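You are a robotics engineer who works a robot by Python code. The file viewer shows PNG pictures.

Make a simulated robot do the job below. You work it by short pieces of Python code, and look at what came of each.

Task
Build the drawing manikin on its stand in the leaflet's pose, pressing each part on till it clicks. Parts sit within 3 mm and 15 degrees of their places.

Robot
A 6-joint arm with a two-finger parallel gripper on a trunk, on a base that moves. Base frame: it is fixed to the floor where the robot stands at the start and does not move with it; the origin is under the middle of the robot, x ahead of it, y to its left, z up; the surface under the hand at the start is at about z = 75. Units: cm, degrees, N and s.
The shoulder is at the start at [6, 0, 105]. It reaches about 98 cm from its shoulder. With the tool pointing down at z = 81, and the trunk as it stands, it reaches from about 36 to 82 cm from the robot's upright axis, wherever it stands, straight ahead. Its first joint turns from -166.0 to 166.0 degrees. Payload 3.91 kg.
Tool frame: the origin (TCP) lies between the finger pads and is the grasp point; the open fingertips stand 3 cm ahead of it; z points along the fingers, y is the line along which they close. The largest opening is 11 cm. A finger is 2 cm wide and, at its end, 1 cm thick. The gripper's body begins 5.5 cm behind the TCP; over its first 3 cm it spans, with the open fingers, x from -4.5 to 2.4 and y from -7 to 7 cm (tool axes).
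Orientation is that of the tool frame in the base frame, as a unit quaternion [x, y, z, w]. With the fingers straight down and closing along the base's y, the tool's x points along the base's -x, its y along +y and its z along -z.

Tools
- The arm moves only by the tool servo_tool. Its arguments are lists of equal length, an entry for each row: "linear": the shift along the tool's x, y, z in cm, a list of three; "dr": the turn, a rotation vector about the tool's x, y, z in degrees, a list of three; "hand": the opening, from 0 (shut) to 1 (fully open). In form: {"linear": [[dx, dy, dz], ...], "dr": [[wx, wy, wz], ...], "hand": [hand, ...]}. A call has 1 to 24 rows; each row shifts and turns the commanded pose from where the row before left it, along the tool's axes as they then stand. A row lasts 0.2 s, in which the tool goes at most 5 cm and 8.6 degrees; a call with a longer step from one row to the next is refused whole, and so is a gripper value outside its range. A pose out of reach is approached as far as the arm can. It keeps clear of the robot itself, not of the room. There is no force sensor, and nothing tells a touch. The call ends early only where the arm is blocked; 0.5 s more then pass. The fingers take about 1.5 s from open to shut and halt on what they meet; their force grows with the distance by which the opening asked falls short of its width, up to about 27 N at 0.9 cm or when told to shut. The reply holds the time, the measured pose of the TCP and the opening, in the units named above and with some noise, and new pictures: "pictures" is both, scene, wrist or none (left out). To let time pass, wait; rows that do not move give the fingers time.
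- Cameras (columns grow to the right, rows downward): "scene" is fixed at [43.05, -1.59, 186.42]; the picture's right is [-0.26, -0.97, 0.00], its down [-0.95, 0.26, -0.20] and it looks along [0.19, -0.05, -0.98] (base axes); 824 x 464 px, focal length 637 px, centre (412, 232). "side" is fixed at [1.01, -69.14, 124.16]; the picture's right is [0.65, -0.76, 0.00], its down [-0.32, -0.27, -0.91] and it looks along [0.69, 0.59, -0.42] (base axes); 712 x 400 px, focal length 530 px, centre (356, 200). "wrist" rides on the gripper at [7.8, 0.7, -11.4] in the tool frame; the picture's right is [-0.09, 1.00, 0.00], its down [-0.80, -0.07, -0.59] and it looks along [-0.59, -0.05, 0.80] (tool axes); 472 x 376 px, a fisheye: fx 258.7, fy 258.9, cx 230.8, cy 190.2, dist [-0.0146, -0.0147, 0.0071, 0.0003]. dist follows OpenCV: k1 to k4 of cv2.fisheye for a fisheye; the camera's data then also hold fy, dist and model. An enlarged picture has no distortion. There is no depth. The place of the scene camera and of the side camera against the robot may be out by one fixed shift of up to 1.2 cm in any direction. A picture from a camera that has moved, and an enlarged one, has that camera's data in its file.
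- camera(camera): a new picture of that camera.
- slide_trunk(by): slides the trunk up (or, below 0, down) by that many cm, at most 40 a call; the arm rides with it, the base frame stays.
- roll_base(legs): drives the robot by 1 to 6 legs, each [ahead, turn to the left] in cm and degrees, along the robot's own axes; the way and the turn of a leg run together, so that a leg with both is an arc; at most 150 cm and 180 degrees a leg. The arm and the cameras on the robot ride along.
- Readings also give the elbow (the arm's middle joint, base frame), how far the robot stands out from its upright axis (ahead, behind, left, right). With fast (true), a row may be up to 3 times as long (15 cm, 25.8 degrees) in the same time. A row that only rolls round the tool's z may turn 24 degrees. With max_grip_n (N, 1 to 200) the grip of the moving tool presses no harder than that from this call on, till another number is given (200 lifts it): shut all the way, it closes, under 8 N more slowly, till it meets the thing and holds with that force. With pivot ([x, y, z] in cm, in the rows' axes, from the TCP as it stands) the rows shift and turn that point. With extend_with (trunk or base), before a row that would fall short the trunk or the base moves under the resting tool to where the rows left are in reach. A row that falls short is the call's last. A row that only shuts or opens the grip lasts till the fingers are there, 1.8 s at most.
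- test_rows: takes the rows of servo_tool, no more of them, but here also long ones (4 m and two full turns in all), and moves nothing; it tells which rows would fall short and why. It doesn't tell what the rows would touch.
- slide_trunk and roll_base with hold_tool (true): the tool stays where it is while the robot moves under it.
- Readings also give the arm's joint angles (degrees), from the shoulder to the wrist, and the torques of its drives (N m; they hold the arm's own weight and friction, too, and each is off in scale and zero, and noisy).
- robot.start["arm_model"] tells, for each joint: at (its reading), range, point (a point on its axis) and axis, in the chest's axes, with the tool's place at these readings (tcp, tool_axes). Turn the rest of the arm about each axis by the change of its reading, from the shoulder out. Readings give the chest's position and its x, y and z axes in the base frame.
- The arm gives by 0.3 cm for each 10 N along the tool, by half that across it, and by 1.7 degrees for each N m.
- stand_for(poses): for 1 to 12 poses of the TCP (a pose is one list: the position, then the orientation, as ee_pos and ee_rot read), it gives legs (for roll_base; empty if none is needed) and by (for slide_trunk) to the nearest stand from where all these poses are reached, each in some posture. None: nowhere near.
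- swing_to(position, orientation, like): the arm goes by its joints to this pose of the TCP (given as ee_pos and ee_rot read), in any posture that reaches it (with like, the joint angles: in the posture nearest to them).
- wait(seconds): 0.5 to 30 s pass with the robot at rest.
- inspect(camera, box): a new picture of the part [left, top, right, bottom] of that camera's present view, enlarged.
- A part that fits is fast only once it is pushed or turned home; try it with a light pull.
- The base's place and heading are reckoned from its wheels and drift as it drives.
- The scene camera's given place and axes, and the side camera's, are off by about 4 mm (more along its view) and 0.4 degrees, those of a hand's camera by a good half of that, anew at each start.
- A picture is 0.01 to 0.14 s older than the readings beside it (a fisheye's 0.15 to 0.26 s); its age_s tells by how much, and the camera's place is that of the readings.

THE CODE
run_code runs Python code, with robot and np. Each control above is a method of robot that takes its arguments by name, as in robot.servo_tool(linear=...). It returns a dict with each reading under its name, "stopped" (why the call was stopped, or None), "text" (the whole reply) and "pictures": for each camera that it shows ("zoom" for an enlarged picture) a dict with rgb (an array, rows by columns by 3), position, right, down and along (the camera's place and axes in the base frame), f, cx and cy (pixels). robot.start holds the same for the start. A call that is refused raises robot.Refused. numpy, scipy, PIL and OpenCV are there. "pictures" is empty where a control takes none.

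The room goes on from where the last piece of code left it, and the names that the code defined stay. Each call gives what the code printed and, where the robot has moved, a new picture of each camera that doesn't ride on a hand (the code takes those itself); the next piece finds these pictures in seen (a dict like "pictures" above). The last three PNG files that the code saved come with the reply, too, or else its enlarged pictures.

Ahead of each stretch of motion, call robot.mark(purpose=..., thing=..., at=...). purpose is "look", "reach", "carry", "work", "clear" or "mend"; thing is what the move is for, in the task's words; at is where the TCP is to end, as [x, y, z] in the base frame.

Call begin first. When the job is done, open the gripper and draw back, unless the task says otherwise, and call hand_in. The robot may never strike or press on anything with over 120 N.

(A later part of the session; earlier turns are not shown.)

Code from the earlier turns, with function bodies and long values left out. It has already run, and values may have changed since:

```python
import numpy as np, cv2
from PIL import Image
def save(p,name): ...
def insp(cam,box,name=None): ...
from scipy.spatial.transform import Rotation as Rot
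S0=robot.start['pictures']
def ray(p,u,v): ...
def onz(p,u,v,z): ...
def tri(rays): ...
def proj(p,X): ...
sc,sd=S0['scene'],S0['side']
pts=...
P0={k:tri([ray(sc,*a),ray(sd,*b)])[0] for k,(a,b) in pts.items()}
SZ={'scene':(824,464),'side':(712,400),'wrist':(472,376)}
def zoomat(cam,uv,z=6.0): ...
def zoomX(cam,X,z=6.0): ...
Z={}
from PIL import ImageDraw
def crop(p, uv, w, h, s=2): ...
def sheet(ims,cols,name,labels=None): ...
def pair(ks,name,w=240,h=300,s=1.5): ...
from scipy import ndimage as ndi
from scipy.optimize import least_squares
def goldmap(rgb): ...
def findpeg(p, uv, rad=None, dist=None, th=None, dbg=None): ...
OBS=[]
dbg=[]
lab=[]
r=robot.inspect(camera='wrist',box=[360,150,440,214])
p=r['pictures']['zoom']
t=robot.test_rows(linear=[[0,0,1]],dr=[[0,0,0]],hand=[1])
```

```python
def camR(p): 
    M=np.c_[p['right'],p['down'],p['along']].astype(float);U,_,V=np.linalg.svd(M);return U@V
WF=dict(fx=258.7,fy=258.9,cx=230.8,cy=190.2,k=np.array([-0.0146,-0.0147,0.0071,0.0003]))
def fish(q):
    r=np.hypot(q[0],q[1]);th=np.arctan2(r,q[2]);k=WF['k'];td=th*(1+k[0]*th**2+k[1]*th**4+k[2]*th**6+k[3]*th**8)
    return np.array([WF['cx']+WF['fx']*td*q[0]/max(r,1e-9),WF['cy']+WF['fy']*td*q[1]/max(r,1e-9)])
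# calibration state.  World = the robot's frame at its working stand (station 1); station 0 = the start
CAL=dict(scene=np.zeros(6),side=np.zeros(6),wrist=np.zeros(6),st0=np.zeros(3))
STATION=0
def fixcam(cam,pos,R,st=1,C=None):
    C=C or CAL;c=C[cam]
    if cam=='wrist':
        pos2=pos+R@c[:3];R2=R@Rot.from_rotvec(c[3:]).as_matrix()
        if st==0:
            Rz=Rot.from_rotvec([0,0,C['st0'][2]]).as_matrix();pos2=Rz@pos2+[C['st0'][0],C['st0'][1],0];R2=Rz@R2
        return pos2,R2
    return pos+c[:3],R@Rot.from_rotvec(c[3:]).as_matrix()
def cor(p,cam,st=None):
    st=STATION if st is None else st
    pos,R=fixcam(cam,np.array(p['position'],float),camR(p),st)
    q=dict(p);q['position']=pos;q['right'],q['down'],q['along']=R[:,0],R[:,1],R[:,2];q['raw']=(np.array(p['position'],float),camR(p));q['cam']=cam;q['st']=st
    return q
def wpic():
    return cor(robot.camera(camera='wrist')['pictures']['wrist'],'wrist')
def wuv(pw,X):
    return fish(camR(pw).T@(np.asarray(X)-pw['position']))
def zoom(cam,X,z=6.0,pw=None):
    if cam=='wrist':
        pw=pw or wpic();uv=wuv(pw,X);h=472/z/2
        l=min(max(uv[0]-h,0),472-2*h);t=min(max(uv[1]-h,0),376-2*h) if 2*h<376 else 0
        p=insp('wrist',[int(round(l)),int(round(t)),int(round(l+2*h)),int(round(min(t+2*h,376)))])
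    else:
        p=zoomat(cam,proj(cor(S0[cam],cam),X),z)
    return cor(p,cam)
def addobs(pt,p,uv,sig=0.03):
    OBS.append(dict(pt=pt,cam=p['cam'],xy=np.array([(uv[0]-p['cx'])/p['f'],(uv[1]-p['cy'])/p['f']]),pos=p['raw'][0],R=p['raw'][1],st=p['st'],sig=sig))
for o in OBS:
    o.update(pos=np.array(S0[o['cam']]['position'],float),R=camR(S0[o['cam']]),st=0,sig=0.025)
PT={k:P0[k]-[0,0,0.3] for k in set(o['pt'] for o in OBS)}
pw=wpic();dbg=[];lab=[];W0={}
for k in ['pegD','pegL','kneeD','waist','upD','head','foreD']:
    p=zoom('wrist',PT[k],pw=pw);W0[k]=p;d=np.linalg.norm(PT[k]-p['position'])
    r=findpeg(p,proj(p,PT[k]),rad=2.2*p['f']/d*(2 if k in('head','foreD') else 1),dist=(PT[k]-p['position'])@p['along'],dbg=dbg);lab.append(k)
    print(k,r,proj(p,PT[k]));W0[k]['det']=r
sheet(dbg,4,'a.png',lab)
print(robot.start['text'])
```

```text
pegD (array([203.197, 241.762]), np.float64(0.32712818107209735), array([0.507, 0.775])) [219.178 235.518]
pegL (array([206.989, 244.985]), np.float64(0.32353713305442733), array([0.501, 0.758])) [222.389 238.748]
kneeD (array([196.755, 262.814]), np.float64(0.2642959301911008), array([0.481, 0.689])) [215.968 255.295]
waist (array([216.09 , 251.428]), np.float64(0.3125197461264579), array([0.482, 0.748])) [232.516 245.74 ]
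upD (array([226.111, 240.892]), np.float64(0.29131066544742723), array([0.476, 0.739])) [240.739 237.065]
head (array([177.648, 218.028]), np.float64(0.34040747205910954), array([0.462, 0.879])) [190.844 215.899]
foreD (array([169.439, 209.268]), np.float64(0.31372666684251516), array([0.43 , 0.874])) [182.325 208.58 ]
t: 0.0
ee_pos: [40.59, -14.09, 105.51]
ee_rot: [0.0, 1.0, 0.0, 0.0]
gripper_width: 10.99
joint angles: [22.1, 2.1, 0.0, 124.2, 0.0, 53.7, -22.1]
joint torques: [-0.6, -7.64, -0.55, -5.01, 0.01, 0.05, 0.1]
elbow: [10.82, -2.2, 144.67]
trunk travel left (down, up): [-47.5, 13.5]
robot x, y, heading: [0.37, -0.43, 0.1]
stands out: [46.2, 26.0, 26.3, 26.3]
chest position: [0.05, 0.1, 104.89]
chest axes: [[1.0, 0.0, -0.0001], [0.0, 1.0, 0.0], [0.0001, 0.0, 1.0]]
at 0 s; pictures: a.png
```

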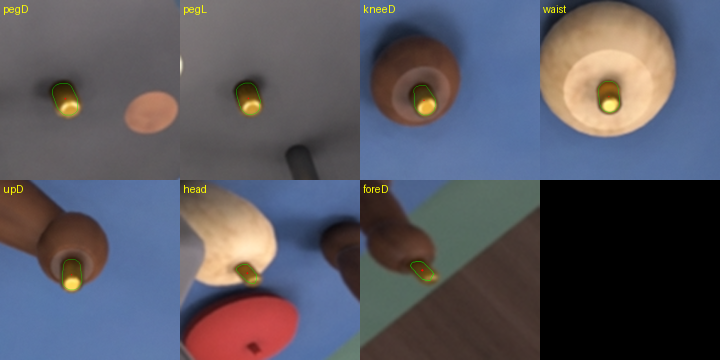

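```python
for k in W0:
    p=W0[k];addobs(k,p,p['det'][0],sig=0.04 if k not in('head','foreD') else 0.08)
def grid(q,step=20):
    im=Image.fromarray(q['rgb']);d=ImageDraw.Draw(im);h,w=q['rgb'].shape[:2]
    for x in range(0,w,step): d.line([(x,0),(x,6 if x%100 else 12)],fill=(255,255,0))
    for y in range(0,h,step): d.line([(0,y),(6 if y%100 else 12,y)],fill=(255,255,0))
    return np.array(im)
def mark(q,Xs,col=(255,0,0),r=3):
    im=Image.fromarray(q['rgb']);d=ImageDraw.Draw(im)
    for X in Xs:
        u,v=proj(q,X)-0.5;d.line([(u-r,v),(u+r,v)],fill=col);d.line([(u,v-r),(u,v+r)],fill=col)
    q=dict(q);q['rgb']=np.array(im);return q
def gam(q,g=0.6):
    q=dict(q);q['rgb']=(255*(q['rgb']/255.)**g).astype(np.uint8);return q
T0p=np.array([40.59,-14.09,105.51]);T0R=np.diag([-1.,1,-1])
FQ=[];ims=[]
for cam in('side','wrist'):
    for sy in(1,-1):
        c=T0p+T0R@[0,5.5*sy,3];p=zoom(cam,c,pw=pw if cam=='wrist' else None)
        q=crop(p,proj(p,c),250,250,2);FQ.append(q)
        ims.append(gam(mark(q,[T0p+T0R@[sx,5.5*sy,3] for sx in(1,-1)]))['rgb'])
        print(cam,sy,[proj(q,T0p+T0R@[sx,5.5*sy,3]) for sx in(1,-1)])
sheet(ims,2,'a.png')
```

```text
side 1 [array([175.924, 269.781]), array([323.657, 230.068])]
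side -1 [array([173.658, 274.768]), array([323.295, 226.654])]
wrist 1 [array([269.289,  98.32 ]), array([233.203, 391.343])]
wrist -1 [array([203.058, 108.824]), array([294.144, 382.832])]
at 0 s; pictures: a.png
```

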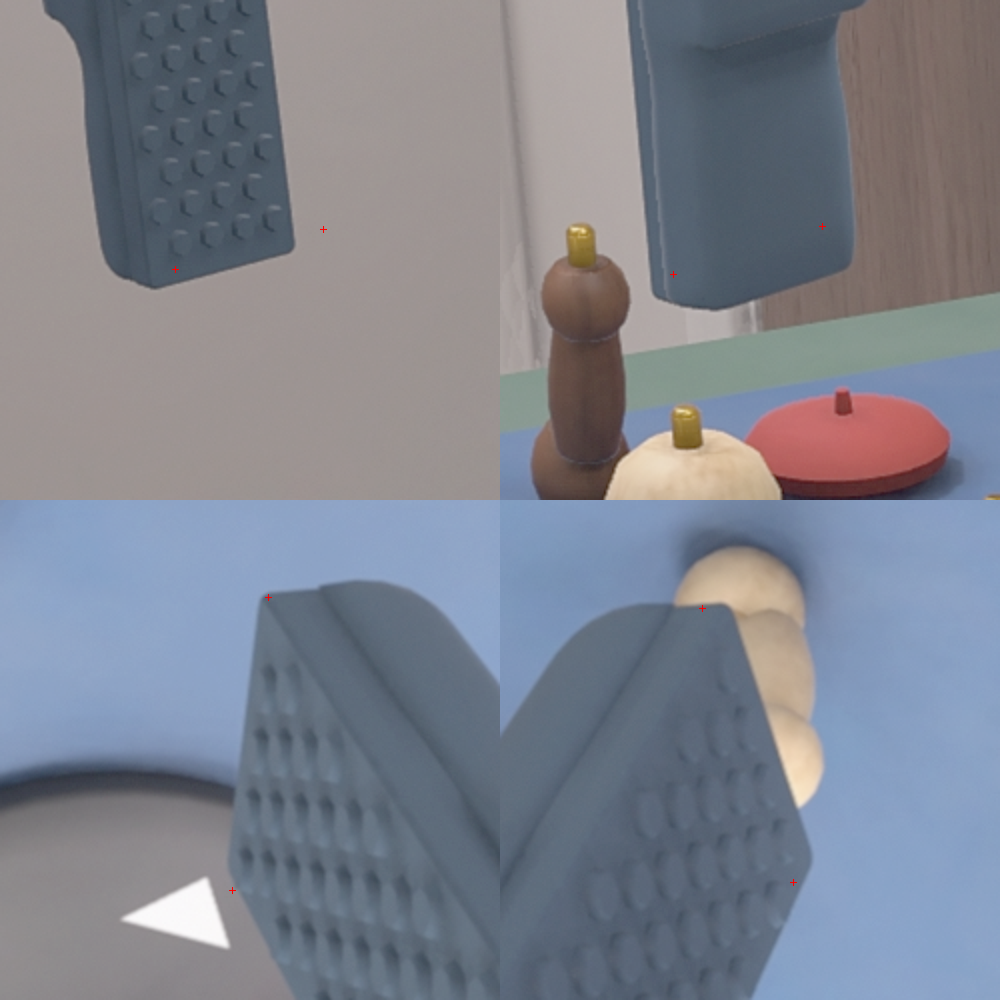

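```python
TOBS=[]
def addtool(q,uv,sx,sy,w,Tp,TR,sig=0.04):
    TOBS.append(dict(cam=q['cam'],xy=np.array([(uv[0]-q['cx'])/q['f'],(uv[1]-q['cy'])/q['f']]),pos=q['raw'][0],R=q['raw'][1],st=q['st'],sx=sx,sy=sy,w=w,Tp=Tp,TR=TR,sig=sig))
for i,uv,sx,sy in [(0,(153,290),1,1),(0,(296,251),-1,1),(1,(151,298),1,-1),(2,(261,92),1,1),(2,(227,368),-1,1),(3,(228,102),1,-1),(3,(314,360),-1,-1)]:
    addtool(FQ[i],uv,sx,sy,10.99,T0p,T0R,0.06)
CAL['fing']=np.array([0.95,3.0,0.0])
def resid(pos,R,xy,X):
    q=R.T@(X-pos);d=np.array([xy[0],xy[1],1.]);d/=np.linalg.norm(d)
    e1=np.cross([0,1,0],d);e1/=np.linalg.norm(e1);e2=np.cross(d,e1)
    return np.array([q@e1,q@e2])
def BA(verbose=True,st0sig=(1e-3,1e-3,1e-5)):
    names=sorted(set(o['pt'] for o in OBS));ix={n:i for i,n in enumerate(names)}
    def unpack(v): return dict(scene=v[0:6],side=v[6:12],wrist=v[12:18],st0=v[18:21],fing=v[21:24]),v[24:].reshape(-1,3)
    v0=np.r_[CAL['scene'],CAL['side'],CAL['wrist'],CAL['st0'],CAL['fing'],np.array([PT[n] for n in names]).ravel()]
    def f(v):
        C,P=unpack(v);r=[]
        cache={}
        for o in OBS:
            key=(o['cam'],o['st'],o['pos'].tobytes())
            if key not in cache: cache[key]=fixcam(o['cam'],o['pos'],o['R'],o['st'],C)
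            r.append(resid(*cache[key],o['xy'],P[ix[o['pt']]])/o['sig'])
        for o in TOBS:
            X=o['Tp']+o['TR']@[o['sx']*C['fing'][0],o['sy']*(o['w']/2+C['fing'][2]),C['fing'][1]]
            if o['st']==0: X=Rot.from_rotvec([0,0,C['st0'][2]]).apply(X)+[C['st0'][0],C['st0'][1],0]
            r.append(resid(*fixcam(o['cam'],o['pos'],o['R'],o['st'],C),o['xy'],X)/o['sig'])
        r+=[(C['scene'][:3]-C['side'][:3])/0.5,(C['scene'][:3]+C['side'][:3])/2/1.2,C['scene'][3:]/0.006,C['side'][3:]/0.006,C['wrist'][:3]/0.2,C['wrist'][3:]/0.0035,C['st0']/np.array(st0sig),(C['fing']-[0.97,3,0])/0.05]
        r.append((P-np.array([PT[n] for n in names])).ravel()/30)
        return np.concatenate(r)
    s=least_squares(f,v0,loss='soft_l1',f_scale=2.0,x_scale='jac')
    C,P=unpack(s.x);CAL.update({k:v.copy() for k,v in C.items()})
    for n in names: PT[n]=P[ix[n]].copy()
    r=f(s.x)
    if verbose:
        for k in('scene','side','wrist'): print(k,CAL[k][:3],np.degrees(CAL[k][3:]))
        print('st0',CAL['st0'][:2],np.degrees(CAL['st0'][2]),'fing',CAL['fing'],'rms',np.sqrt(np.mean(r[:2*len(OBS)]**2)))
        for i,o in enumerate(OBS+TOBS):
            e=r[2*i:2*i+2]*o['sig']
            if np.hypot(*e)>0.07: print('  ',i,o.get('pt','tool'),o['cam'],e)
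    return s
s=BA()
for k in PT: print(k,PT[k])
```

```text
scene [ 0.69  -0.344 -0.826] [-0.024  0.248  0.384]
side [ 0.559 -0.293  0.047] [ 0.049 -0.282  0.081]
wrist [-0.069  0.087 -0.344] [-0.18   0.073  0.036]
st0 [-0.  0.] 6.735730733627413e-07 fing [0.962 3.016 0.027] rms 0.18502385851930753
shinD [81.103 12.565 82.512]
shL [76.396  0.732 80.846]
kneeL [68.935 10.577 77.699]
shD [79.504  8.544 80.828]
thighD [ 65.581 -26.576  83.147]
shinL [ 68.722 -18.65   82.533]
pegD [62.903 -0.716 77.542]
chest [77.944  4.635 82.137]
footL [77.753 -5.892 77.91 ]
foreD [76.374 30.56  82.101]
upD [ 56.775 -18.945  80.589]
pelvis [ 57.804 -36.212  79.156]
head [73.975 24.536 80.32 ]
kneeD [49.711 -5.595 77.745]
foreL [ 52.771 -28.993  82.138]
thighL [84.209 20.469 83.147]
pegL [61.427 -4.44  77.55 ]
waist [ 53.754 -12.584  78.34 ]
neck [79.085 21.43  77.717]
footD [90.405 16.075 77.929]
at 0 s; pictures: none, as the robot has not moved
```

```python
def rectify(p,O,ex,ey,xr,yr,s=60):
    # resample the picture on the plane O + a*ex + b*ey ; a to the right, b upward
    a=np.arange(xr[0],xr[1],1/s)+0.5/s;b=np.arange(yr[1],yr[0],-1/s)-0.5/s
    A,B=np.meshgrid(a,b);X=np.asarray(O)+A[...,None]*np.asarray(ex)+B[...,None]*np.asarray(ey)-p['position']
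    w=X@p['along'];u=p['cx']+p['f']*(X@p['right'])/w-0.5;v=p['cy']+p['f']*(X@p['down'])/w-0.5
    return cv2.remap(p['rgb'],u.astype(np.float32),v.astype(np.float32),cv2.INTER_CUBIC)
def ticks(im,xr,yr,s,y0=0,lines=True):
    im=Image.fromarray(im).convert('RGBA');ov=Image.new('RGBA',im.size,(0,0,0,0));d=ImageDraw.Draw(ov);W,H=im.size
    for a in range(int(np.ceil(xr[0])),int(np.floor(xr[1]))+1):
        x=(a-xr[0])*s;d.line([(x,0),(x,H)],fill=(255,255,255,110 if a==0 else 50));d.text((x+2,H-12),str(a),fill=(255,255,0,255))
    for b in range(int(np.ceil(yr[0]+y0)),int(np.floor(yr[1]+y0))+1):
        y=(yr[1]-(b-y0))*s;d.line([(0,y),(W,y)],fill=(255,255,255,50));d.text((2,y-11),str(b),fill=(255,255,0,255))
    return np.array(Image.alpha_composite(im,ov).convert('RGB'))
def elev(p,X,xr,zr,s=60,g=0.7):
    h=np.asarray(X)[:2]-p['position'][:2];h/=np.linalg.norm(h);ex=np.array([h[1],-h[0],0])
    return ticks(rectify(gam(p,g),[X[0],X[1],0],ex,[0,0,1],xr,zr,s),xr,zr,s)
for k in Z:
    for cam in('scene','side'):
        if 'raw' not in Z[k][cam]: Z[k][cam+'0']=Z[k][cam]
def ZC(k,cam): return cor(Z[k][cam+'0'],cam)
ks=['shinL','shinD','thighD','thighL','head']
sheet([elev(ZC(k,'side'),PT[k],(-2.3,2.3),(74.3,84)) for k in ks],5,'a.png',ks)
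ks=['footL','footD','kneeD','kneeL','waist','neck','pegL','pegD']
sheet([elev(ZC(k,'side'),PT[k],(-2.2,2.2),(74.3,79.3),80) for k in ks],4,'b.png',ks)
for k in ['shinL','footL','kneeD','waist','neck','pegL','head','thighD']:
    v=PT[k]-cor(sd,'side')['position'];print(k,'depression',np.degrees(np.arctan2(-v[2],np.hypot(v[0],v[1]))))
```

```text
shinL depression 26.33452468096114
footL depression 25.017511435309856
kneeD depression 30.16094363234777
waist depression 30.726168287778723
neck depression 21.268328248388865
pegL depression 27.83621333935123
head depression 20.302221594093382
thighD depression 28.058275323918423
at 0 s; pictures: a.png, b.png
```

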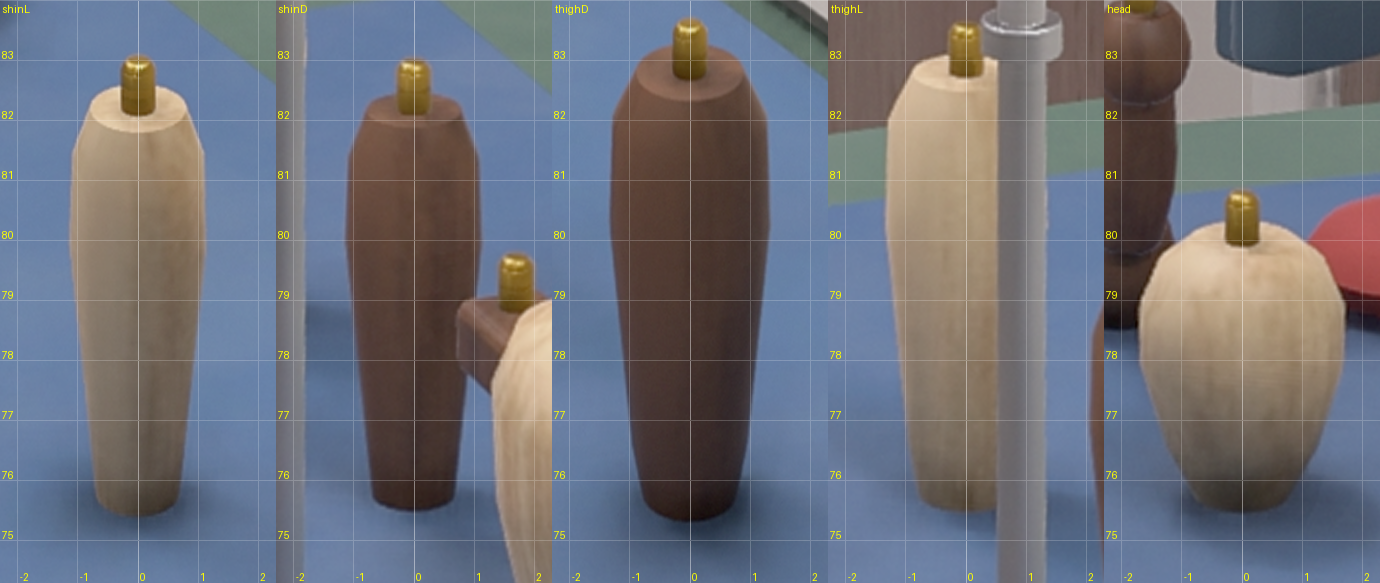

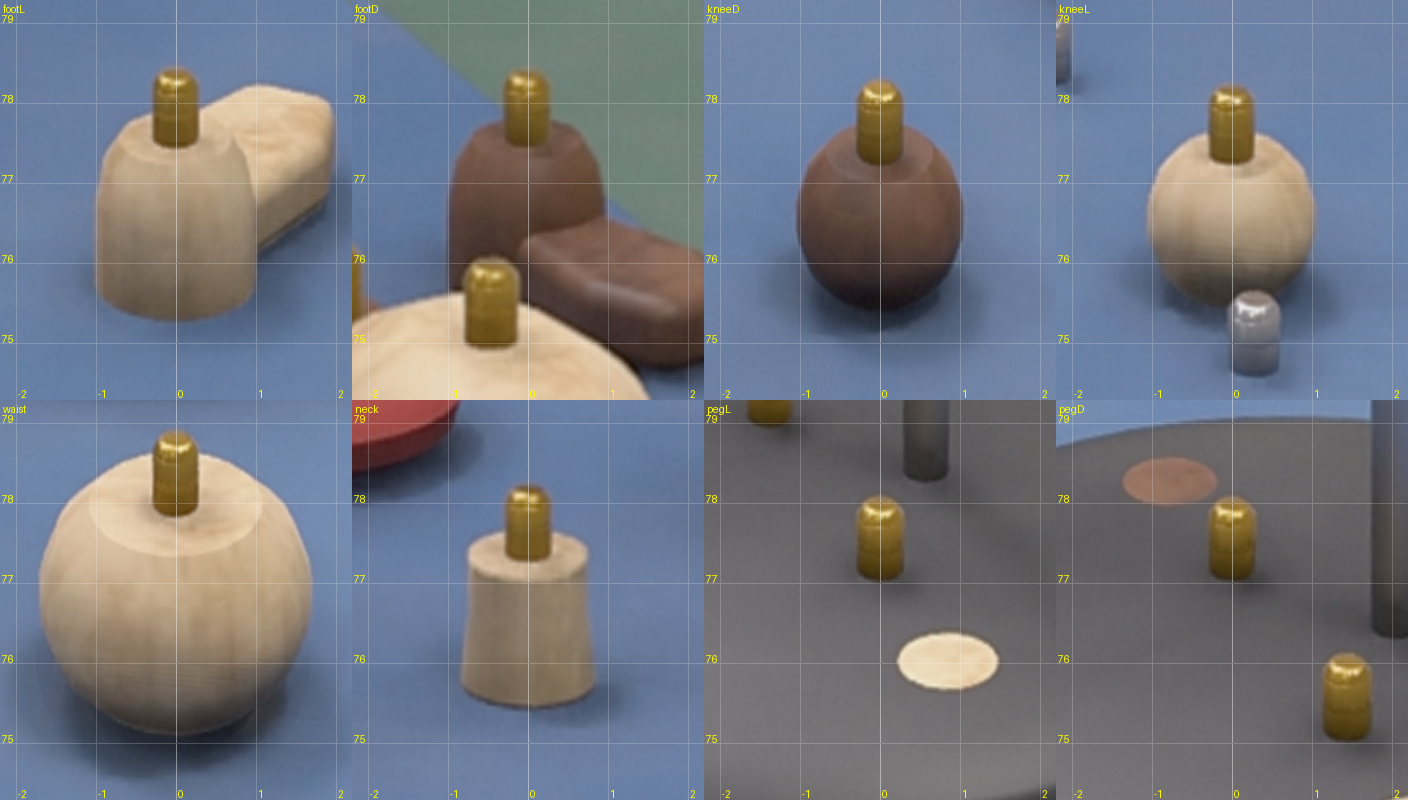

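```python
ZM=75.76
def plan(p,X,r,s=60,g=0.7):
    # x to the right of the picture = -y base ; up = +x base
    xr=(-r,r);return ticks(rectify(gam(p,g),X,[0,-1,0],[1,0,0],xr,xr,s),xr,xr,s)
cs=cor(sc,'scene');cd=cor(sd,'side')
B0={'upD':onz(cs,506,260.5,ZM+1.1),'foreD':onz(cs,171.5,226,ZM+1.0),'foreL':onz(cs,557,266,ZM+1.0),'handD':onz(cs,306,301,ZM+0.8),'handL':onz(cs,599.5,332.5,ZM+0.8)}
ims=[];ims2=[];ZZ={}
for k,X in B0.items():
    print(k,X)
    ZZ[k]=(zoom('scene',X+[0,0,1]),zoom('side',X+[0,0,2.3]))
    ims.append(plan(ZZ[k][0],X,2.0,70));ims2.append(elev(ZZ[k][1],X,(-2.3,2.3),(74.5,83.5),60))
sheet(ims,5,'a.png',list(B0));sheet(ims2,5,'b.png',list(B0))
```

```text
upD [ 55.49  -22.366  76.86 ]
foreD [76.926 32.008 76.76 ]
foreL [ 52.229 -30.577  76.76 ]
handD [57.99 12.55 76.56]
handL [ 39.51  -34.029  76.56 ]
at 0 s; pictures: a.png, b.png
```

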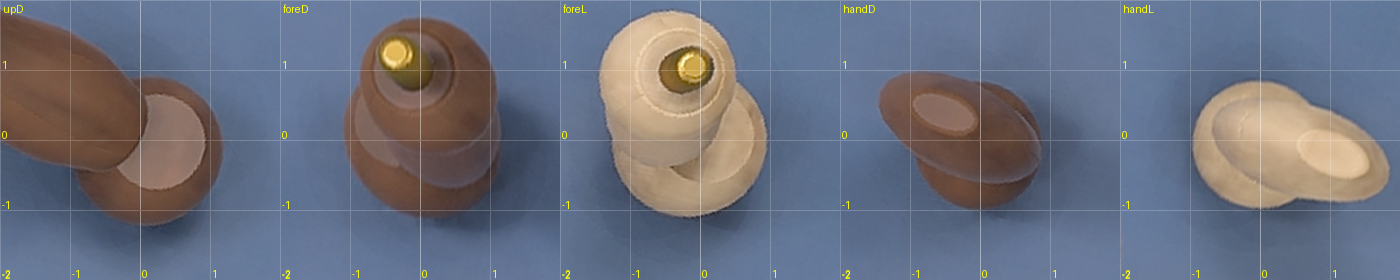

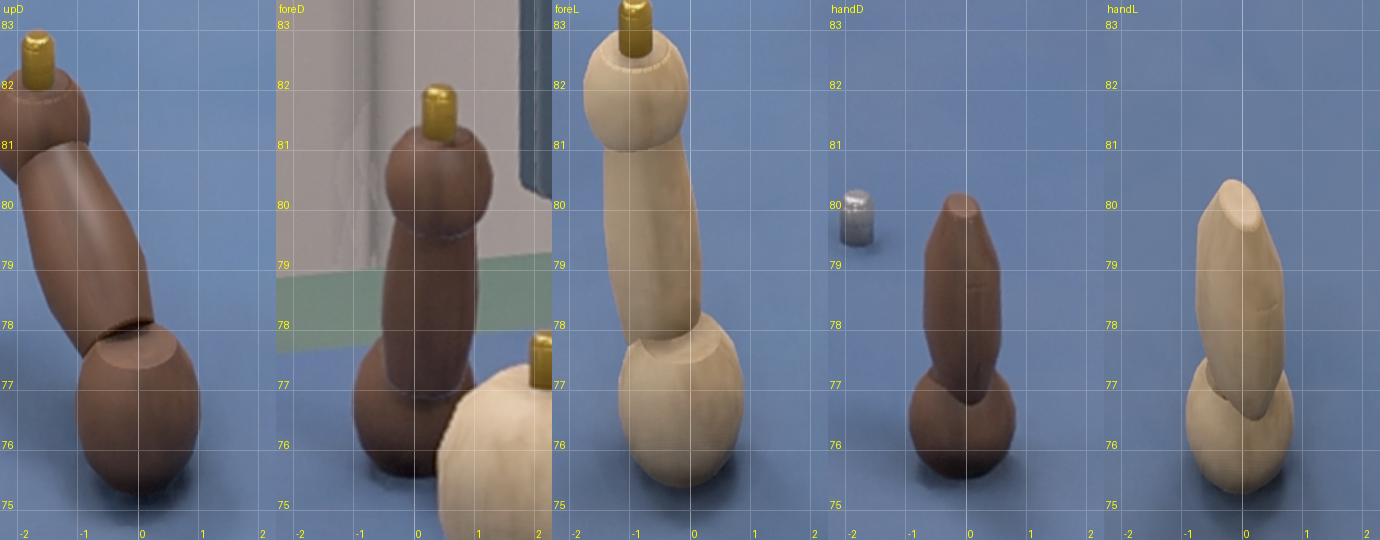

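```python
def plan2(p,X,ang,xr,yr,s=60,g=0.7):
    ex=np.array([np.cos(np.radians(ang)),np.sin(np.radians(ang)),0]);ey=np.array([-ex[1],ex[0],0])
    return ticks(rectify(gam(p,g),X,ex,ey,xr,yr,s),xr,yr,s)
def at(k,z): return np.array([PT[k][0],PT[k][1],z])
a=plan2(zoom('scene',at('pelvis',77)),at('pelvis',77.0),-74,(-4.5,4.5),(-3,3),80)
b=plan2(zoom('scene',at('pelvis',77)),at('pelvis',78.8),-74,(-4.5,4.5),(-3,3),80)
c=plan2(zoom('scene',at('footL',77)),at('footL',76.8),7,(-2,7),(-3,3),80)
d=plan2(zoom('scene',at('footD',77)),at('footD',76.8),-101,(-2,7),(-3,3),80)
sheet([a,b,c,d],2,'a.png',['pelvis77','pelvis78.8','footL','footD'])
be=tri([ray(cs,178.7,194.5),ray(cd,270.4,160)])[0];print(be)
a=plan2(zoom('scene',be),[be[0],be[1],76.2],-90,(-3,3),(-3,3),70)
b=elev(zoom('side',be),be,(-3,3),(74,80),70)
rt=tri([ray(cs,381.6,224.8),ray(cd,304,138)])[0];print(rt)
c=plan2(zoom('scene',rt),[rt[0],rt[1],94],-90,(-3,3),(-3,3),70)
d=elev(zoom('side',rt),rt,(-3,3),(90.5,96.5),70)
e=elev(zoom('side',at('chest',79)),at('chest',79),(-3.5,3.5),(75,83),52)
f=elev(zoom('side',at('pelvis',77)),at('pelvis',79),(-4.3,4.3),(74,80.5),50)
sheet([a,b,e,c,d,f],3,'b.png')
ms=(PT['pegL']+PT['pegD'])/2;v=PT['pegD']-PT['pegL'];print(ms,np.degrees(np.arctan2(v[1],v[0])),np.linalg.norm(v));v=PT['shD']-PT['shL'];print(np.degrees(np.arctan2(v[1],v[0])),np.linalg.norm(v),(PT['shD']+PT['shL'])/2-PT['chest'])
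```

```text
[81.87  29.421 77.605]
[63.419 -3.097 94.848]
[62.165 -2.578 77.546] 68.38974298482523 4.0056385049105945
68.30054564348963 8.408142920053715 [ 0.006  0.002 -1.3  ]
at 0 s; pictures: a.png, b.png
```

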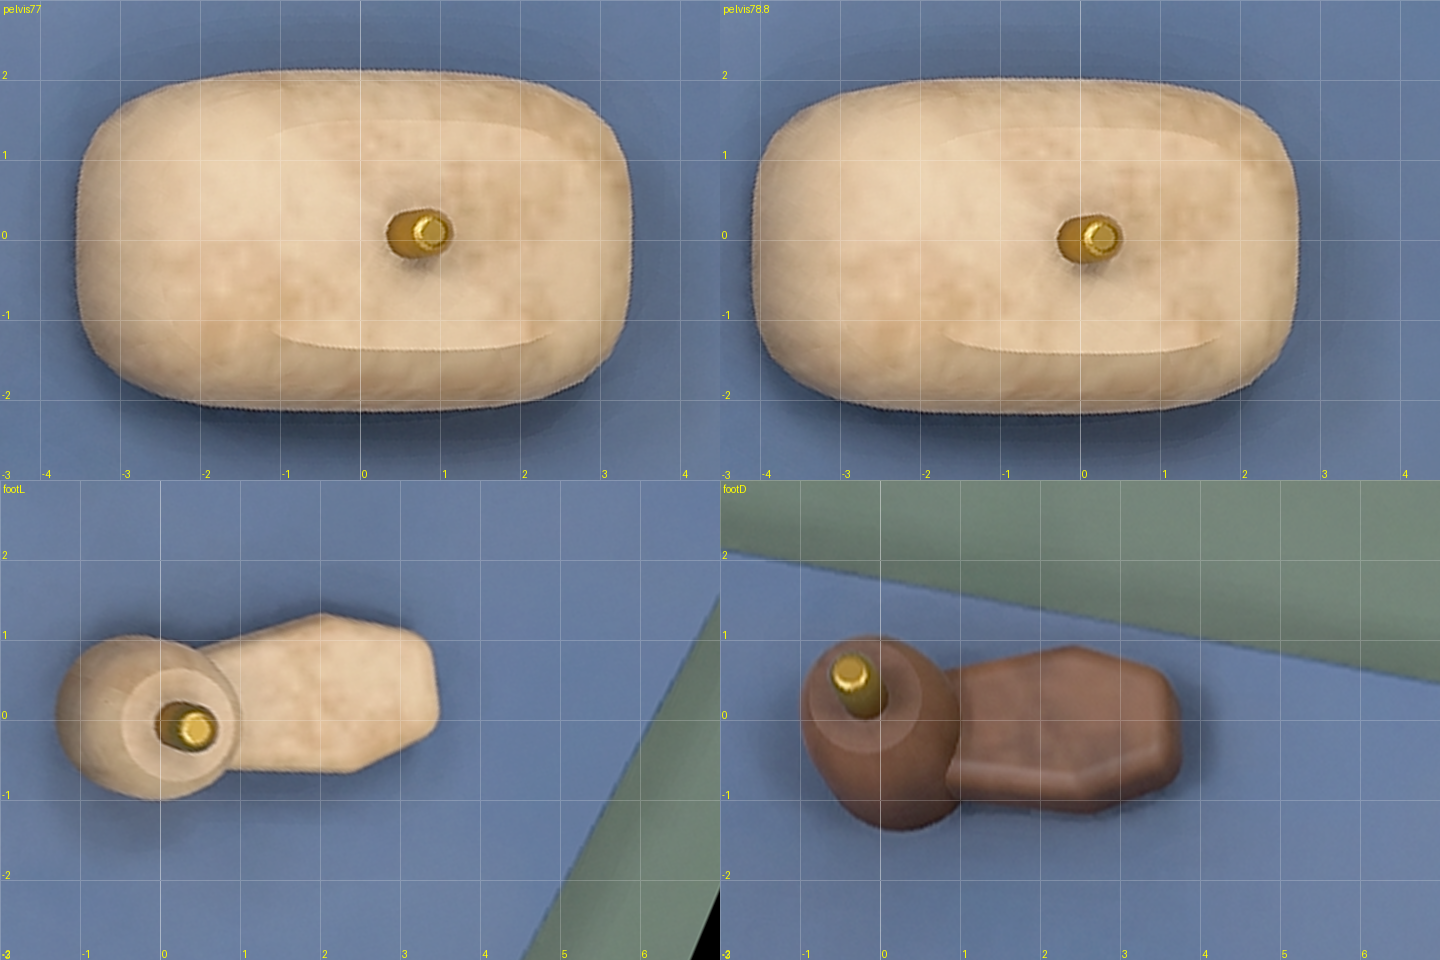

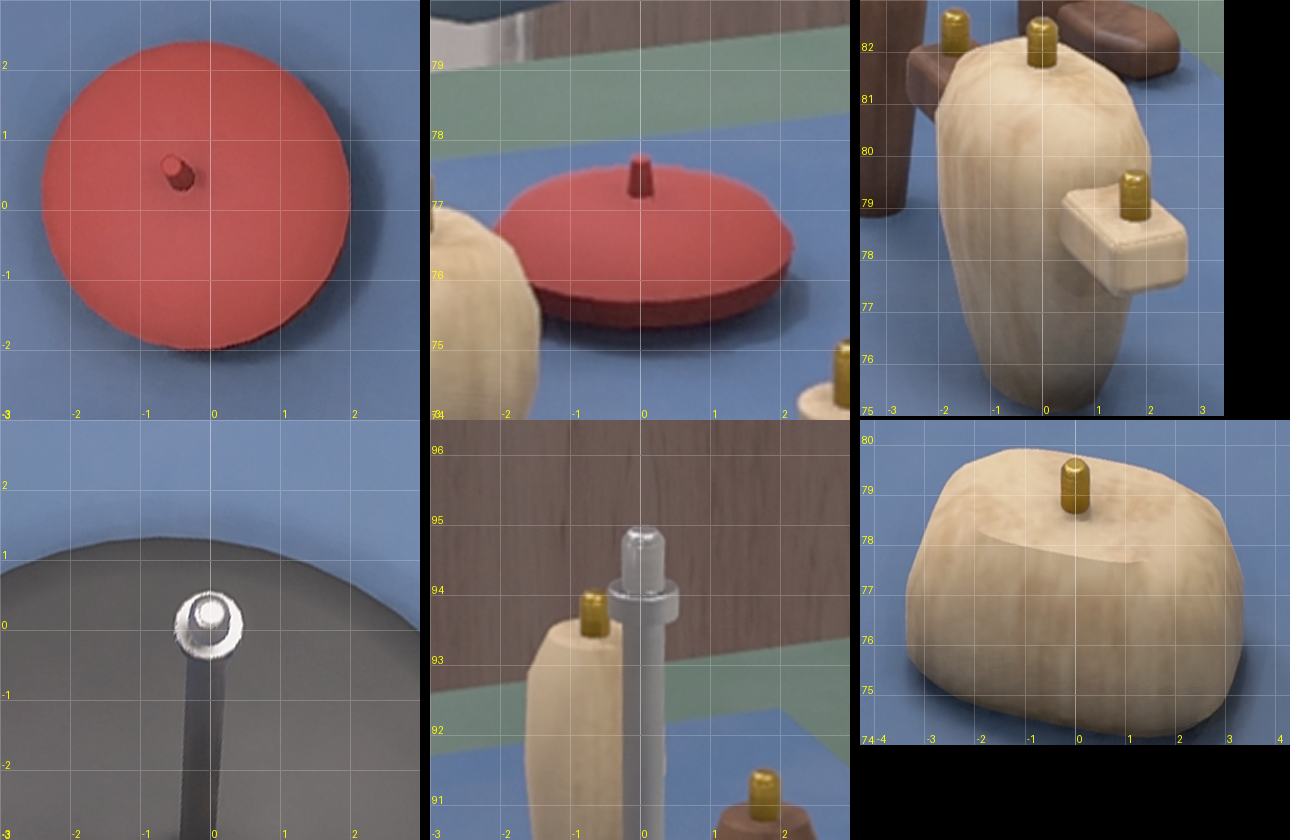

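```python
Lc=[tri([ray(cs,*a),ray(cd,*b)]) for a,b in [((437,133.3),(423.5,223)),((668,157),(598.5,349)),((741,2.5),(711.5,149))]]
print(Lc)
La,Lb,Lt=[l[0] for l in Lc]
ex=(Lb-La)/np.linalg.norm(Lb-La);ey=(Lt-Lb);ey-=ex*(ey@ex);Hh=np.linalg.norm(ey);ey/=Hh;Ww=np.linalg.norm(Lb-La);print(Ww,Hh,ex,ey,La+ey*Hh)
def panel(i,j,cam,s=75):
    w=(Ww-1.4)/4;c=La+ex*(0.7+w*(j+0.5))+ey*(0.7+8.6*(2.5-i))
    p=zoom(cam,c,5.0)
    return rectify(gam(p,0.7),c,ex,ey,(-5.5,5.5),(-4.9,4.9),s)
sheet([panel(2,3,'scene'),panel(2,3,'side')],2,'a.png')
sheet([panel(2,2,'scene'),panel(2,2,'side')],2,'b.png')
sheet([panel(1,1,'scene'),panel(2,1,'scene')],2,'c.png')
```

```text
[(array([ 81.335, -17.483,  75.68 ]), [np.float64(0.0755094690993075), np.float64(0.0755094690992944)]), (array([ 65.965, -56.605,  75.493]), [np.float64(0.18186779473836856), np.float64(0.18186779473836043)]), (array([ 79.702, -61.522, 101.775]), [np.float64(0.12240816809187503), np.float64(0.12240816809187949)])]
42.03349158872193 30.055704291787244 [-0.366 -0.931 -0.004] [ 0.45  -0.181  0.874] [ 94.866 -22.924 101.96 ]
at 0 s; pictures: a.png, b.png, c.png
```

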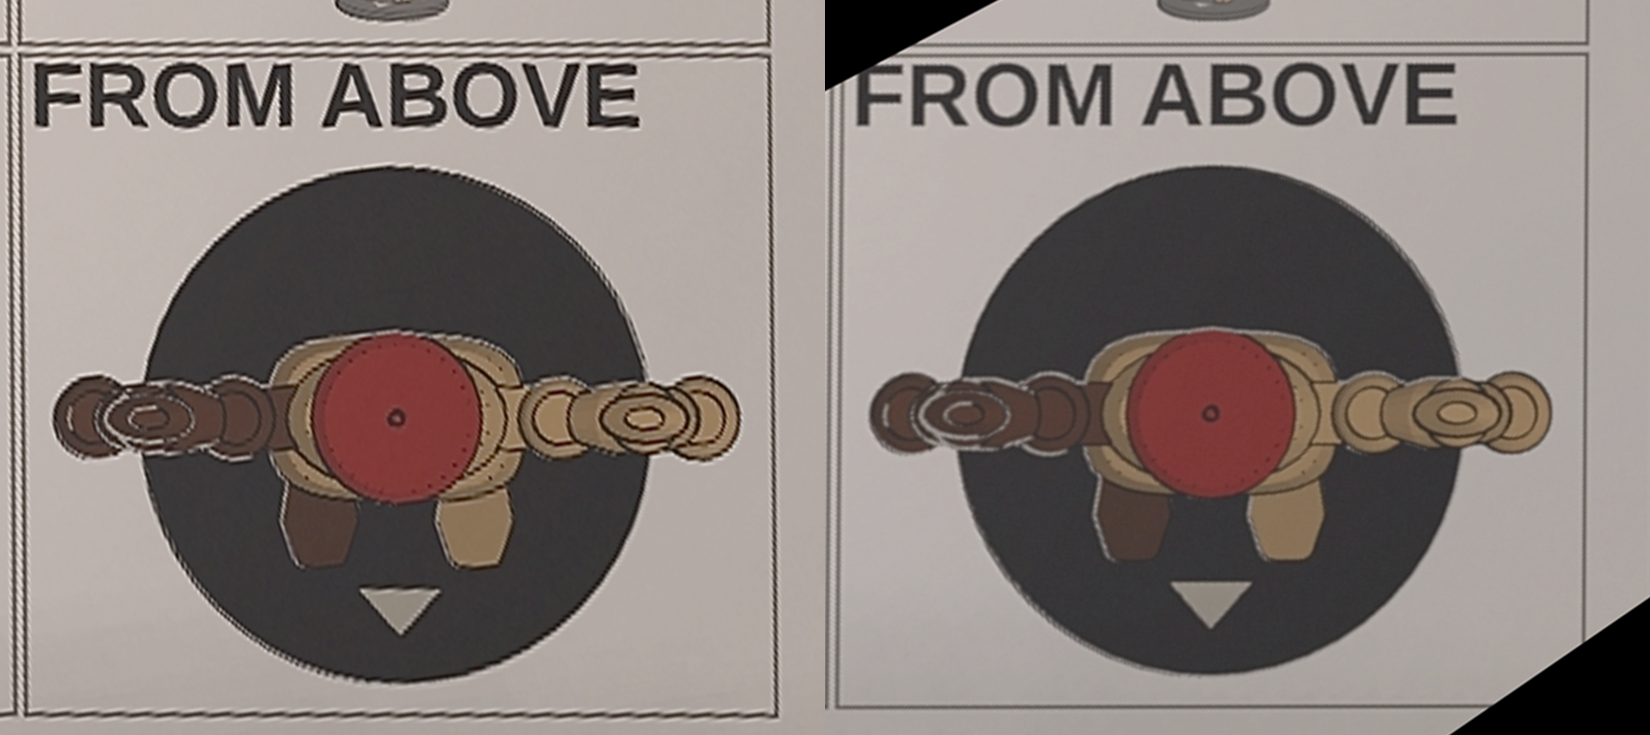

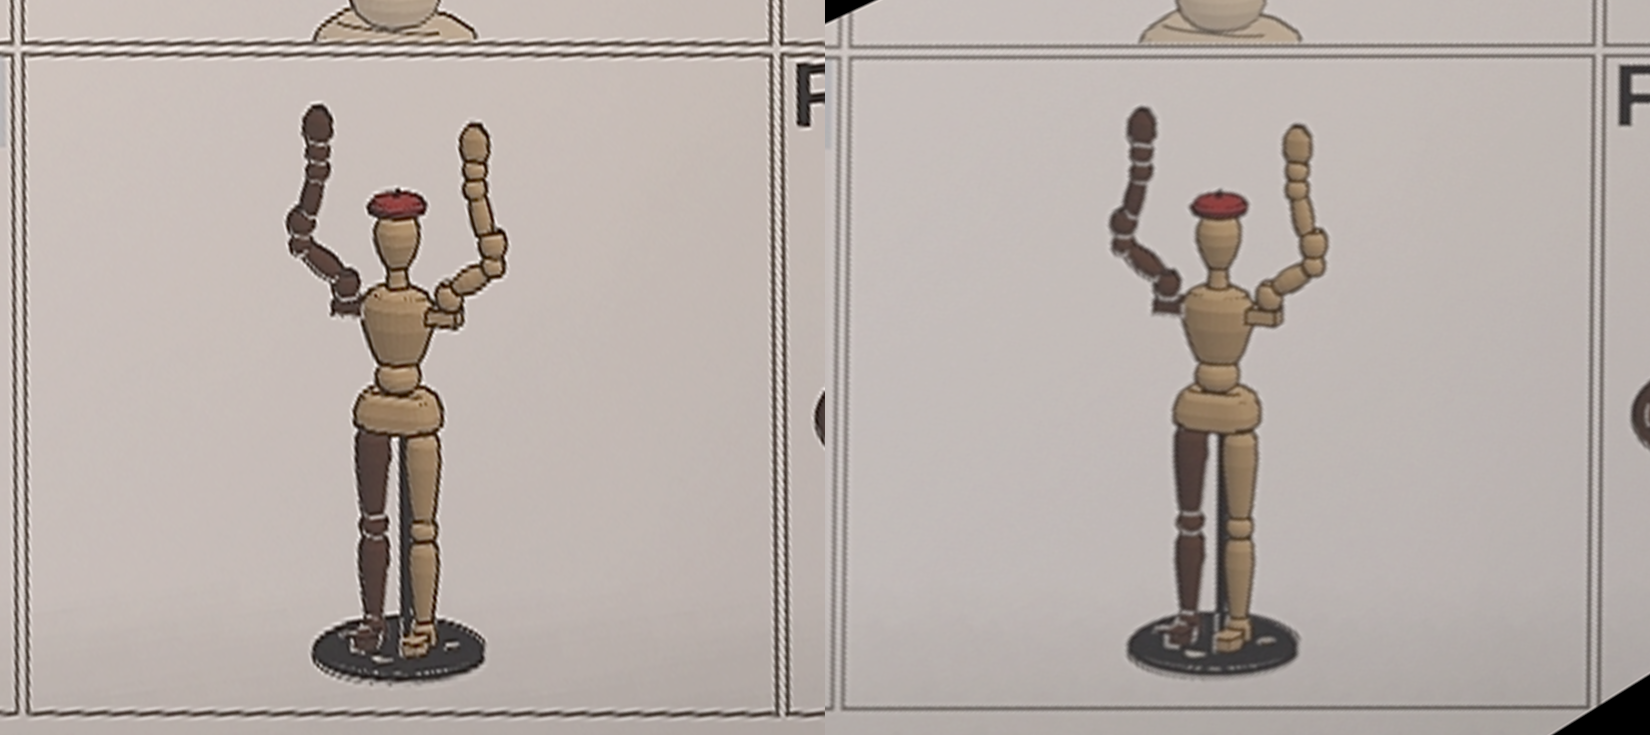

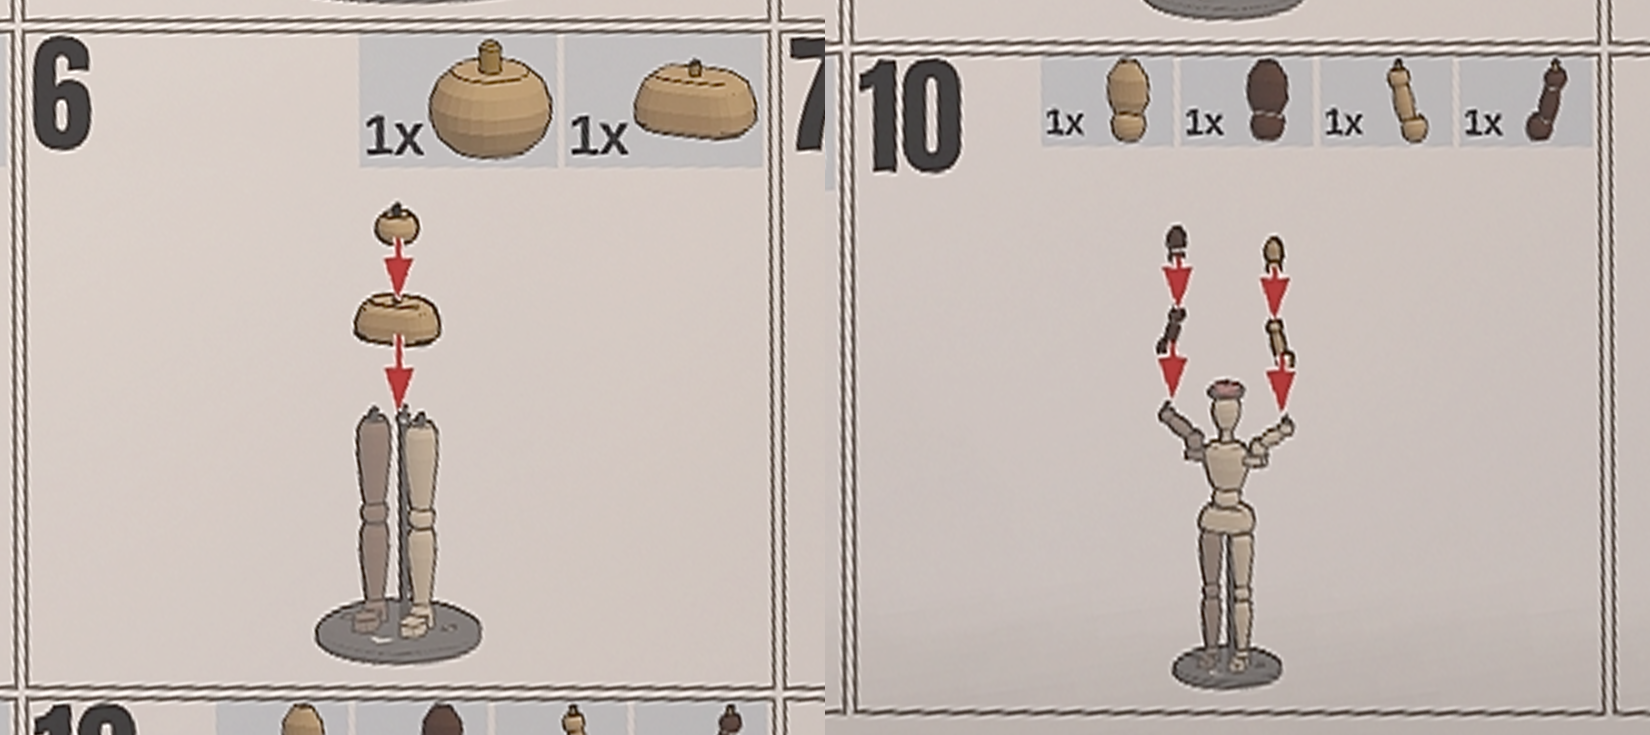

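```python
AM=robot.start['arm_model'];JI=[0,1,3,4,5,6]
Q0=np.array(AM['at'])[JI];JP=np.array(AM['point'])[JI];JA=np.array(AM['axis'])[JI];JA/=np.linalg.norm(JA,axis=1)[:,None];JR=np.array(AM['range'])[JI]
TCP0=np.array(AM['tcp']);TR0=np.array(AM['tool_axes']).T
def rv(a,deg): return Rot.from_rotvec(np.asarray(a,float)*np.radians(deg)).as_matrix()
def fk(q,full=False):
    R=np.eye(3);t=np.zeros(3);P=[];A=[]
    for i in range(6):
        P.append(R@JP[i]+t);A.append(R@JA[i])
        Ri=rv(JA[i],q[i]-Q0[i]);t=R@(JP[i]-Ri@JP[i])+t;R=R@Ri
    return (R@TCP0+t,R@TR0,np.array(P),np.array(A)) if full else (R@TCP0+t,R@TR0)
L1=np.linalg.norm(JP[2]-JP[1]);L2=np.linalg.norm(JP[4]-JP[2])
def ang2(v): return np.degrees(np.arctan2(np.hypot(v[0],v[1]),v[2]))
A1=ang2(JP[2]-JP[1]);A2=ang2(JP[4]-JP[2]);AZ0=np.degrees(np.arctan2(JP[4][1],JP[4][0]-JP[1][0]))
def ik(p,R,flip=1):
    w=p-20.5*R[:,2]-JP[1];D=np.linalg.norm(w)
    if D>L1+L2-0.05 or D<5: return None
    az=np.degrees(np.arctan2(w[1],w[0]));b=ang2(w)
    a1=b-np.degrees(np.arccos((L1**2+D**2-L2**2)/(2*L1*D)));e=180-np.degrees(np.arccos((L1**2+L2**2-D**2)/(2*L1*L2)))
    q=np.array([Q0[0]-(az-AZ0),Q0[1]+a1-A1,Q0[2]+e-(A2-A1),0,0,0.])
    _,R0,P,A=fk(q,True)
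    f=A[3];n=A[4];m=np.cross(n,f);z=R[:,2]
    q[4]=flip*np.degrees(np.arccos(np.clip(z@f,-1,1)))
    q[3]=np.degrees(np.arctan2(flip*(z@np.cross(f,m)),flip*(z@m)))
    _,R1=fk(q);d=R1.T@R;q[5]=np.degrees(np.arctan2(d[1,0],d[0,0]))
    return q
def margin(q): return -99 if q is None else float(np.min(np.minimum(q-JR[:,0],JR[:,1]-q)))
def toolR(al,th):
    a,t=np.radians(al),np.radians(th);u=np.array([np.cos(a),np.sin(a),0]);e=np.array([0,0,1.])
    z=-(np.sin(t)*u+np.cos(t)*e);x=np.cos(t)*u-np.sin(t)*e;return np.c_[x,np.cross(z,x),z]
q=ik(TCP0,TR0);print(q,Q0,L1,L2)
pp,RR=np.array([50,10,-20.]),toolR(140,30);q=ik(pp,RR);print(q,fk(q)[0],np.abs(fk(q)[1]-RR).max())
def toch(p,R,st):
    Rz=rv([0,0,1],st[2]);return Rz.T@(p-np.array([st[0],st[1],st[3]])),Rz.T@R
FR=158.4;DK=68.4;LT=248.4
def dirv(a): return np.array([np.cos(np.radians(a)),np.sin(np.radians(a)),0])
def G(c,al,th,zc=2.3): R=toolR(al,th);return np.asarray(c,float)-zc*R[:,2],R
mid=np.r_[ms[:2],0];e3=np.array([0,0,1.])
poses={'footL':G(at('footL',76.6),20,27),'footD':G(at('footD',76.6),-104,27),'pfootL':G(at('pegL',78),FR+5,27),'pfootD':G(at('pegD',78),FR-5,27),
'shinD':G(at('shinD',80.7),170,27),'thighL':G(at('thighL',81.5),170,20),'pshinD':G(at('pegD',84),125,27),'pshinL':G(at('pegL',84),190,27),
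'kneeD':G(at('kneeD',76.6),190,25),'pelvis':G(at('pelvis',77),196,20),'ppelvis':G(mid+95.5*e3,FR,20),'chest':G(at('chest',80.3),DK,20),'beret':G([82.1,29.6,76.5],190,15),'pberet':G(mid+112*e3,180,15),
'foreD':G([76.9,32,76.8],DK,25),'pforeD':G(mid+8*dirv(DK)+109.5*e3,DK,25),'foreL':G([52.2,-30.5,76.8],LT,25),'pforeL':G(mid+8*dirv(LT)+109.5*e3,LT,25),'handL':G([39.5,-34,78.5],LT,20),'phandL':G(mid+6.5*dirv(LT)+117.5*e3,LT,20),'phandD':G(mid+6.5*dirv(DK)+117.5*e3,DK,20)}
sh=0.81*dirv(LT)+0.586*e3
for psi in(0,35):
    back=np.cos(np.radians(psi))*dirv(FR)+np.sin(np.radians(psi))*sh;z=-back;x=-sh-(-sh@z)*z;x/=np.linalg.norm(x)
    poses['pupL%d'%psi]=(mid+6.1*dirv(LT)+106.3*e3-2.2*z,np.c_[x,np.cross(z,x),z])
for st in [(10,0,0),(12,0,-10),(14,4,0),(15,8,0),(16,12,0),(18,12,-10)]:
    print(st)
    for zt in(95,105,115):
        print('  ',zt,{k:round(margin(ik(*toch(*v,st+(zt,))))) for k,v in poses.items() if margin(ik(*toch(*v,st+(zt,))))<15})
for z in(15,25,35): print(z,[onz(cs,*uv,z)[:2] for uv in[(352,462),(372,443),(440,425),(495,416),(515,432)]])
print([onz(cs,*uv,75.0) for uv in[(93,319),(300,338),(620,378),(823,398),(155,10),(823,77)]])
```

```text
[ 22.118   2.116 124.164  -0.006  53.721 -22.115] [ 22.12   2.12 124.16   0.    53.72 -22.12] 40.17544274802706 37.19293750162792
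[-24.637  32.471 129.389 -81.657  27.169 141.95 ] [ 49.997   9.997 -20.002] 8.97776148264251e-05
(10, 0, 0)
   95 {'footL': 11, 'pfootL': 11, 'pfootD': 14, 'pshinL': 13, 'kneeD': -6, 'phandD': 9, 'pupL0': -6, 'pupL35': 4}
   105 {'footL': 10, 'pfootL': -3, 'pfootD': 8, 'pshinL': 11, 'kneeD': -4, 'pupL0': -10, 'pupL35': -4}
   115 {'footL': 9, 'pfootL': -6, 'pfootD': -7, 'pshinD': 15, 'pshinL': -6, 'kneeD': -1, 'foreD': -99, 'handL': 11, 'pupL0': -8, 'pupL35': -6}
(12, 0, -10)
   95 {'footL': 10, 'pfootL': 7, 'pfootD': 11, 'pshinL': 9, 'kneeD': -9, 'phandD': 10, 'pupL0': -9, 'pupL35': 1}
   105 {'footL': 9, 'pfootL': -5, 'pfootD': 4, 'pshinL': 7, 'kneeD': -8, 'pupL0': -13, 'pupL35': -7}
   115 {'footL': 8, 'pfootL': -4, 'pfootD': -4, 'pshinD': 10, 'pshinL': -8, 'kneeD': -2, 'ppelvis': 13, 'foreD': -99, 'foreL': 15, 'handL': 7, 'pupL0': -10, 'pupL35': -10}
(14, 4, 0)
   95 {'footL': 13, 'pfootL': 5, 'pfootD': 7, 'pshinD': 15, 'pshinL': 8, 'kneeD': -10, 'phandD': 13, 'pupL0': -11, 'pupL35': 2}
   105 {'footL': 11, 'pfootL': -9, 'pfootD': -3, 'pshinD': 13, 'pshinL': 6, 'kneeD': -8, 'ppelvis': 13, 'pupL0': -16, 'pupL35': -6}
   115 {'footL': 10, 'pfootL': -11, 'pfootD': -2, 'pshinD': 1, 'pshinL': -6, 'kneeD': 0, 'ppelvis': 10, 'handL': 11, 'pupL0': -13, 'pupL35': -8}
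(15, 8, 0)
   95 {'pfootL': -14, 'pfootD': 6, 'pshinD': 13, 'pshinL': 9, 'kneeD': -7, 'pupL0': -13, 'pupL35': 5}
   105 {'footL': 14, 'pfootL': -15, 'pfootD': -5, 'pshinD': 11, 'pshinL': 7, 'kneeD': -6, 'ppelvis': 12, 'pupL0': -15, 'pupL35': -3}
   115 {'footL': 13, 'pfootL': -15, 'pfootD': -3, 'pshinD': -3, 'pshinL': -7, 'kneeD': 2, 'ppelvis': 9, 'handL': 13, 'pupL0': -14, 'pupL35': -5}
(16, 12, 0)
   95 {'pfootL': 5, 'pfootD': 6, 'pshinD': 12, 'pshinL': 11, 'kneeD': -4, 'pupL0': -9, 'pupL35': 8}
   105 {'pfootL': -7, 'pfootD': -6, 'pshinD': 10, 'pshinL': 9, 'kneeD': -3, 'ppelvis': 13, 'pupL0': -14, 'pupL35': 1}
   115 {'pfootL': -10, 'pfootD': -6, 'shinD': 11, 'pshinD': -5, 'pshinL': -7, 'kneeD': 4, 'ppelvis': 9, 'handL': 14, 'pupL0': -11, 'pupL35': -1}
(18, 12, -10)
   95 {'pfootL': 2, 'pfootD': 2, 'pshinD': 9, 'pshinL': 7, 'kneeD': -7, 'pupL0': -12, 'pupL35': 6}
   105 {'pfootL': -8, 'pfootD': -8, 'pshinD': 6, 'pshinL': 5, 'kneeD': -6, 'ppelvis': 9, 'pupL0': -17, 'pupL35': -2}
   115 {'footL': 14, 'pfootL': -11, 'pfootD': -6, 'shinD': 7, 'pshinD': -6, 'pshinL': -4, 'kneeD': 2, 'ppelvis': 6, 'handL': 12, 'pupL0': -14, 'pupL35': -4}
15 [array([23.14 , 19.137]), array([26.244, 13.05 ]), array([25.828, -4.942]), array([ 24.163, -19.237]), array([ 18.992, -23.028])]
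25 [array([24.348, 17.902]), array([27.27 , 12.171]), array([26.878, -4.766]), array([ 25.31 , -18.223]), array([ 20.443, -21.792])]
35 [array([25.555, 16.667]), array([28.295, 11.293]), array([27.928, -4.589]), array([ 26.458, -17.209]), array([ 21.893, -20.555])]
[array([65.002, 48.768, 75.   ]), array([52.323, 15.243, 75.   ]), array([ 31.298, -35.367,  75.   ]), array([ 19.004, -67.262,  75.   ]), array([119.533,  27.32 ,  75.   ]), array([ 72.902, -89.915,  75.   ])]
at 0 s; pictures: none, as the robot has not moved
```

```python
insp('scene',[300,320,700,464],'a.png');insp('side',[0,160,420,400],'b.png');p=insp('wrist',[20,0,420,150],'c.png')
print(robot.stand_for(poses=[list(poses[k][0])+list(Rot.from_matrix(poses[k][1]).as_quat()) for k in['footL','footD','pfootL','beret','foreD','handL','pelvis','pupL35','phandD']]))
```

```text
{'stopped': None, 'text': 'legs: [[0.0, 45.0], [31.82, 0.0], [0.0, -45.0]]\nby: 0.0', 'legs': [[0.0, 45.0], [31.82, 0.0], [0.0, -45.0]], 'by': 0.0, 'pictures': {}}
at 0 s; pictures: scene, side, a.png, b.png, c.png
```

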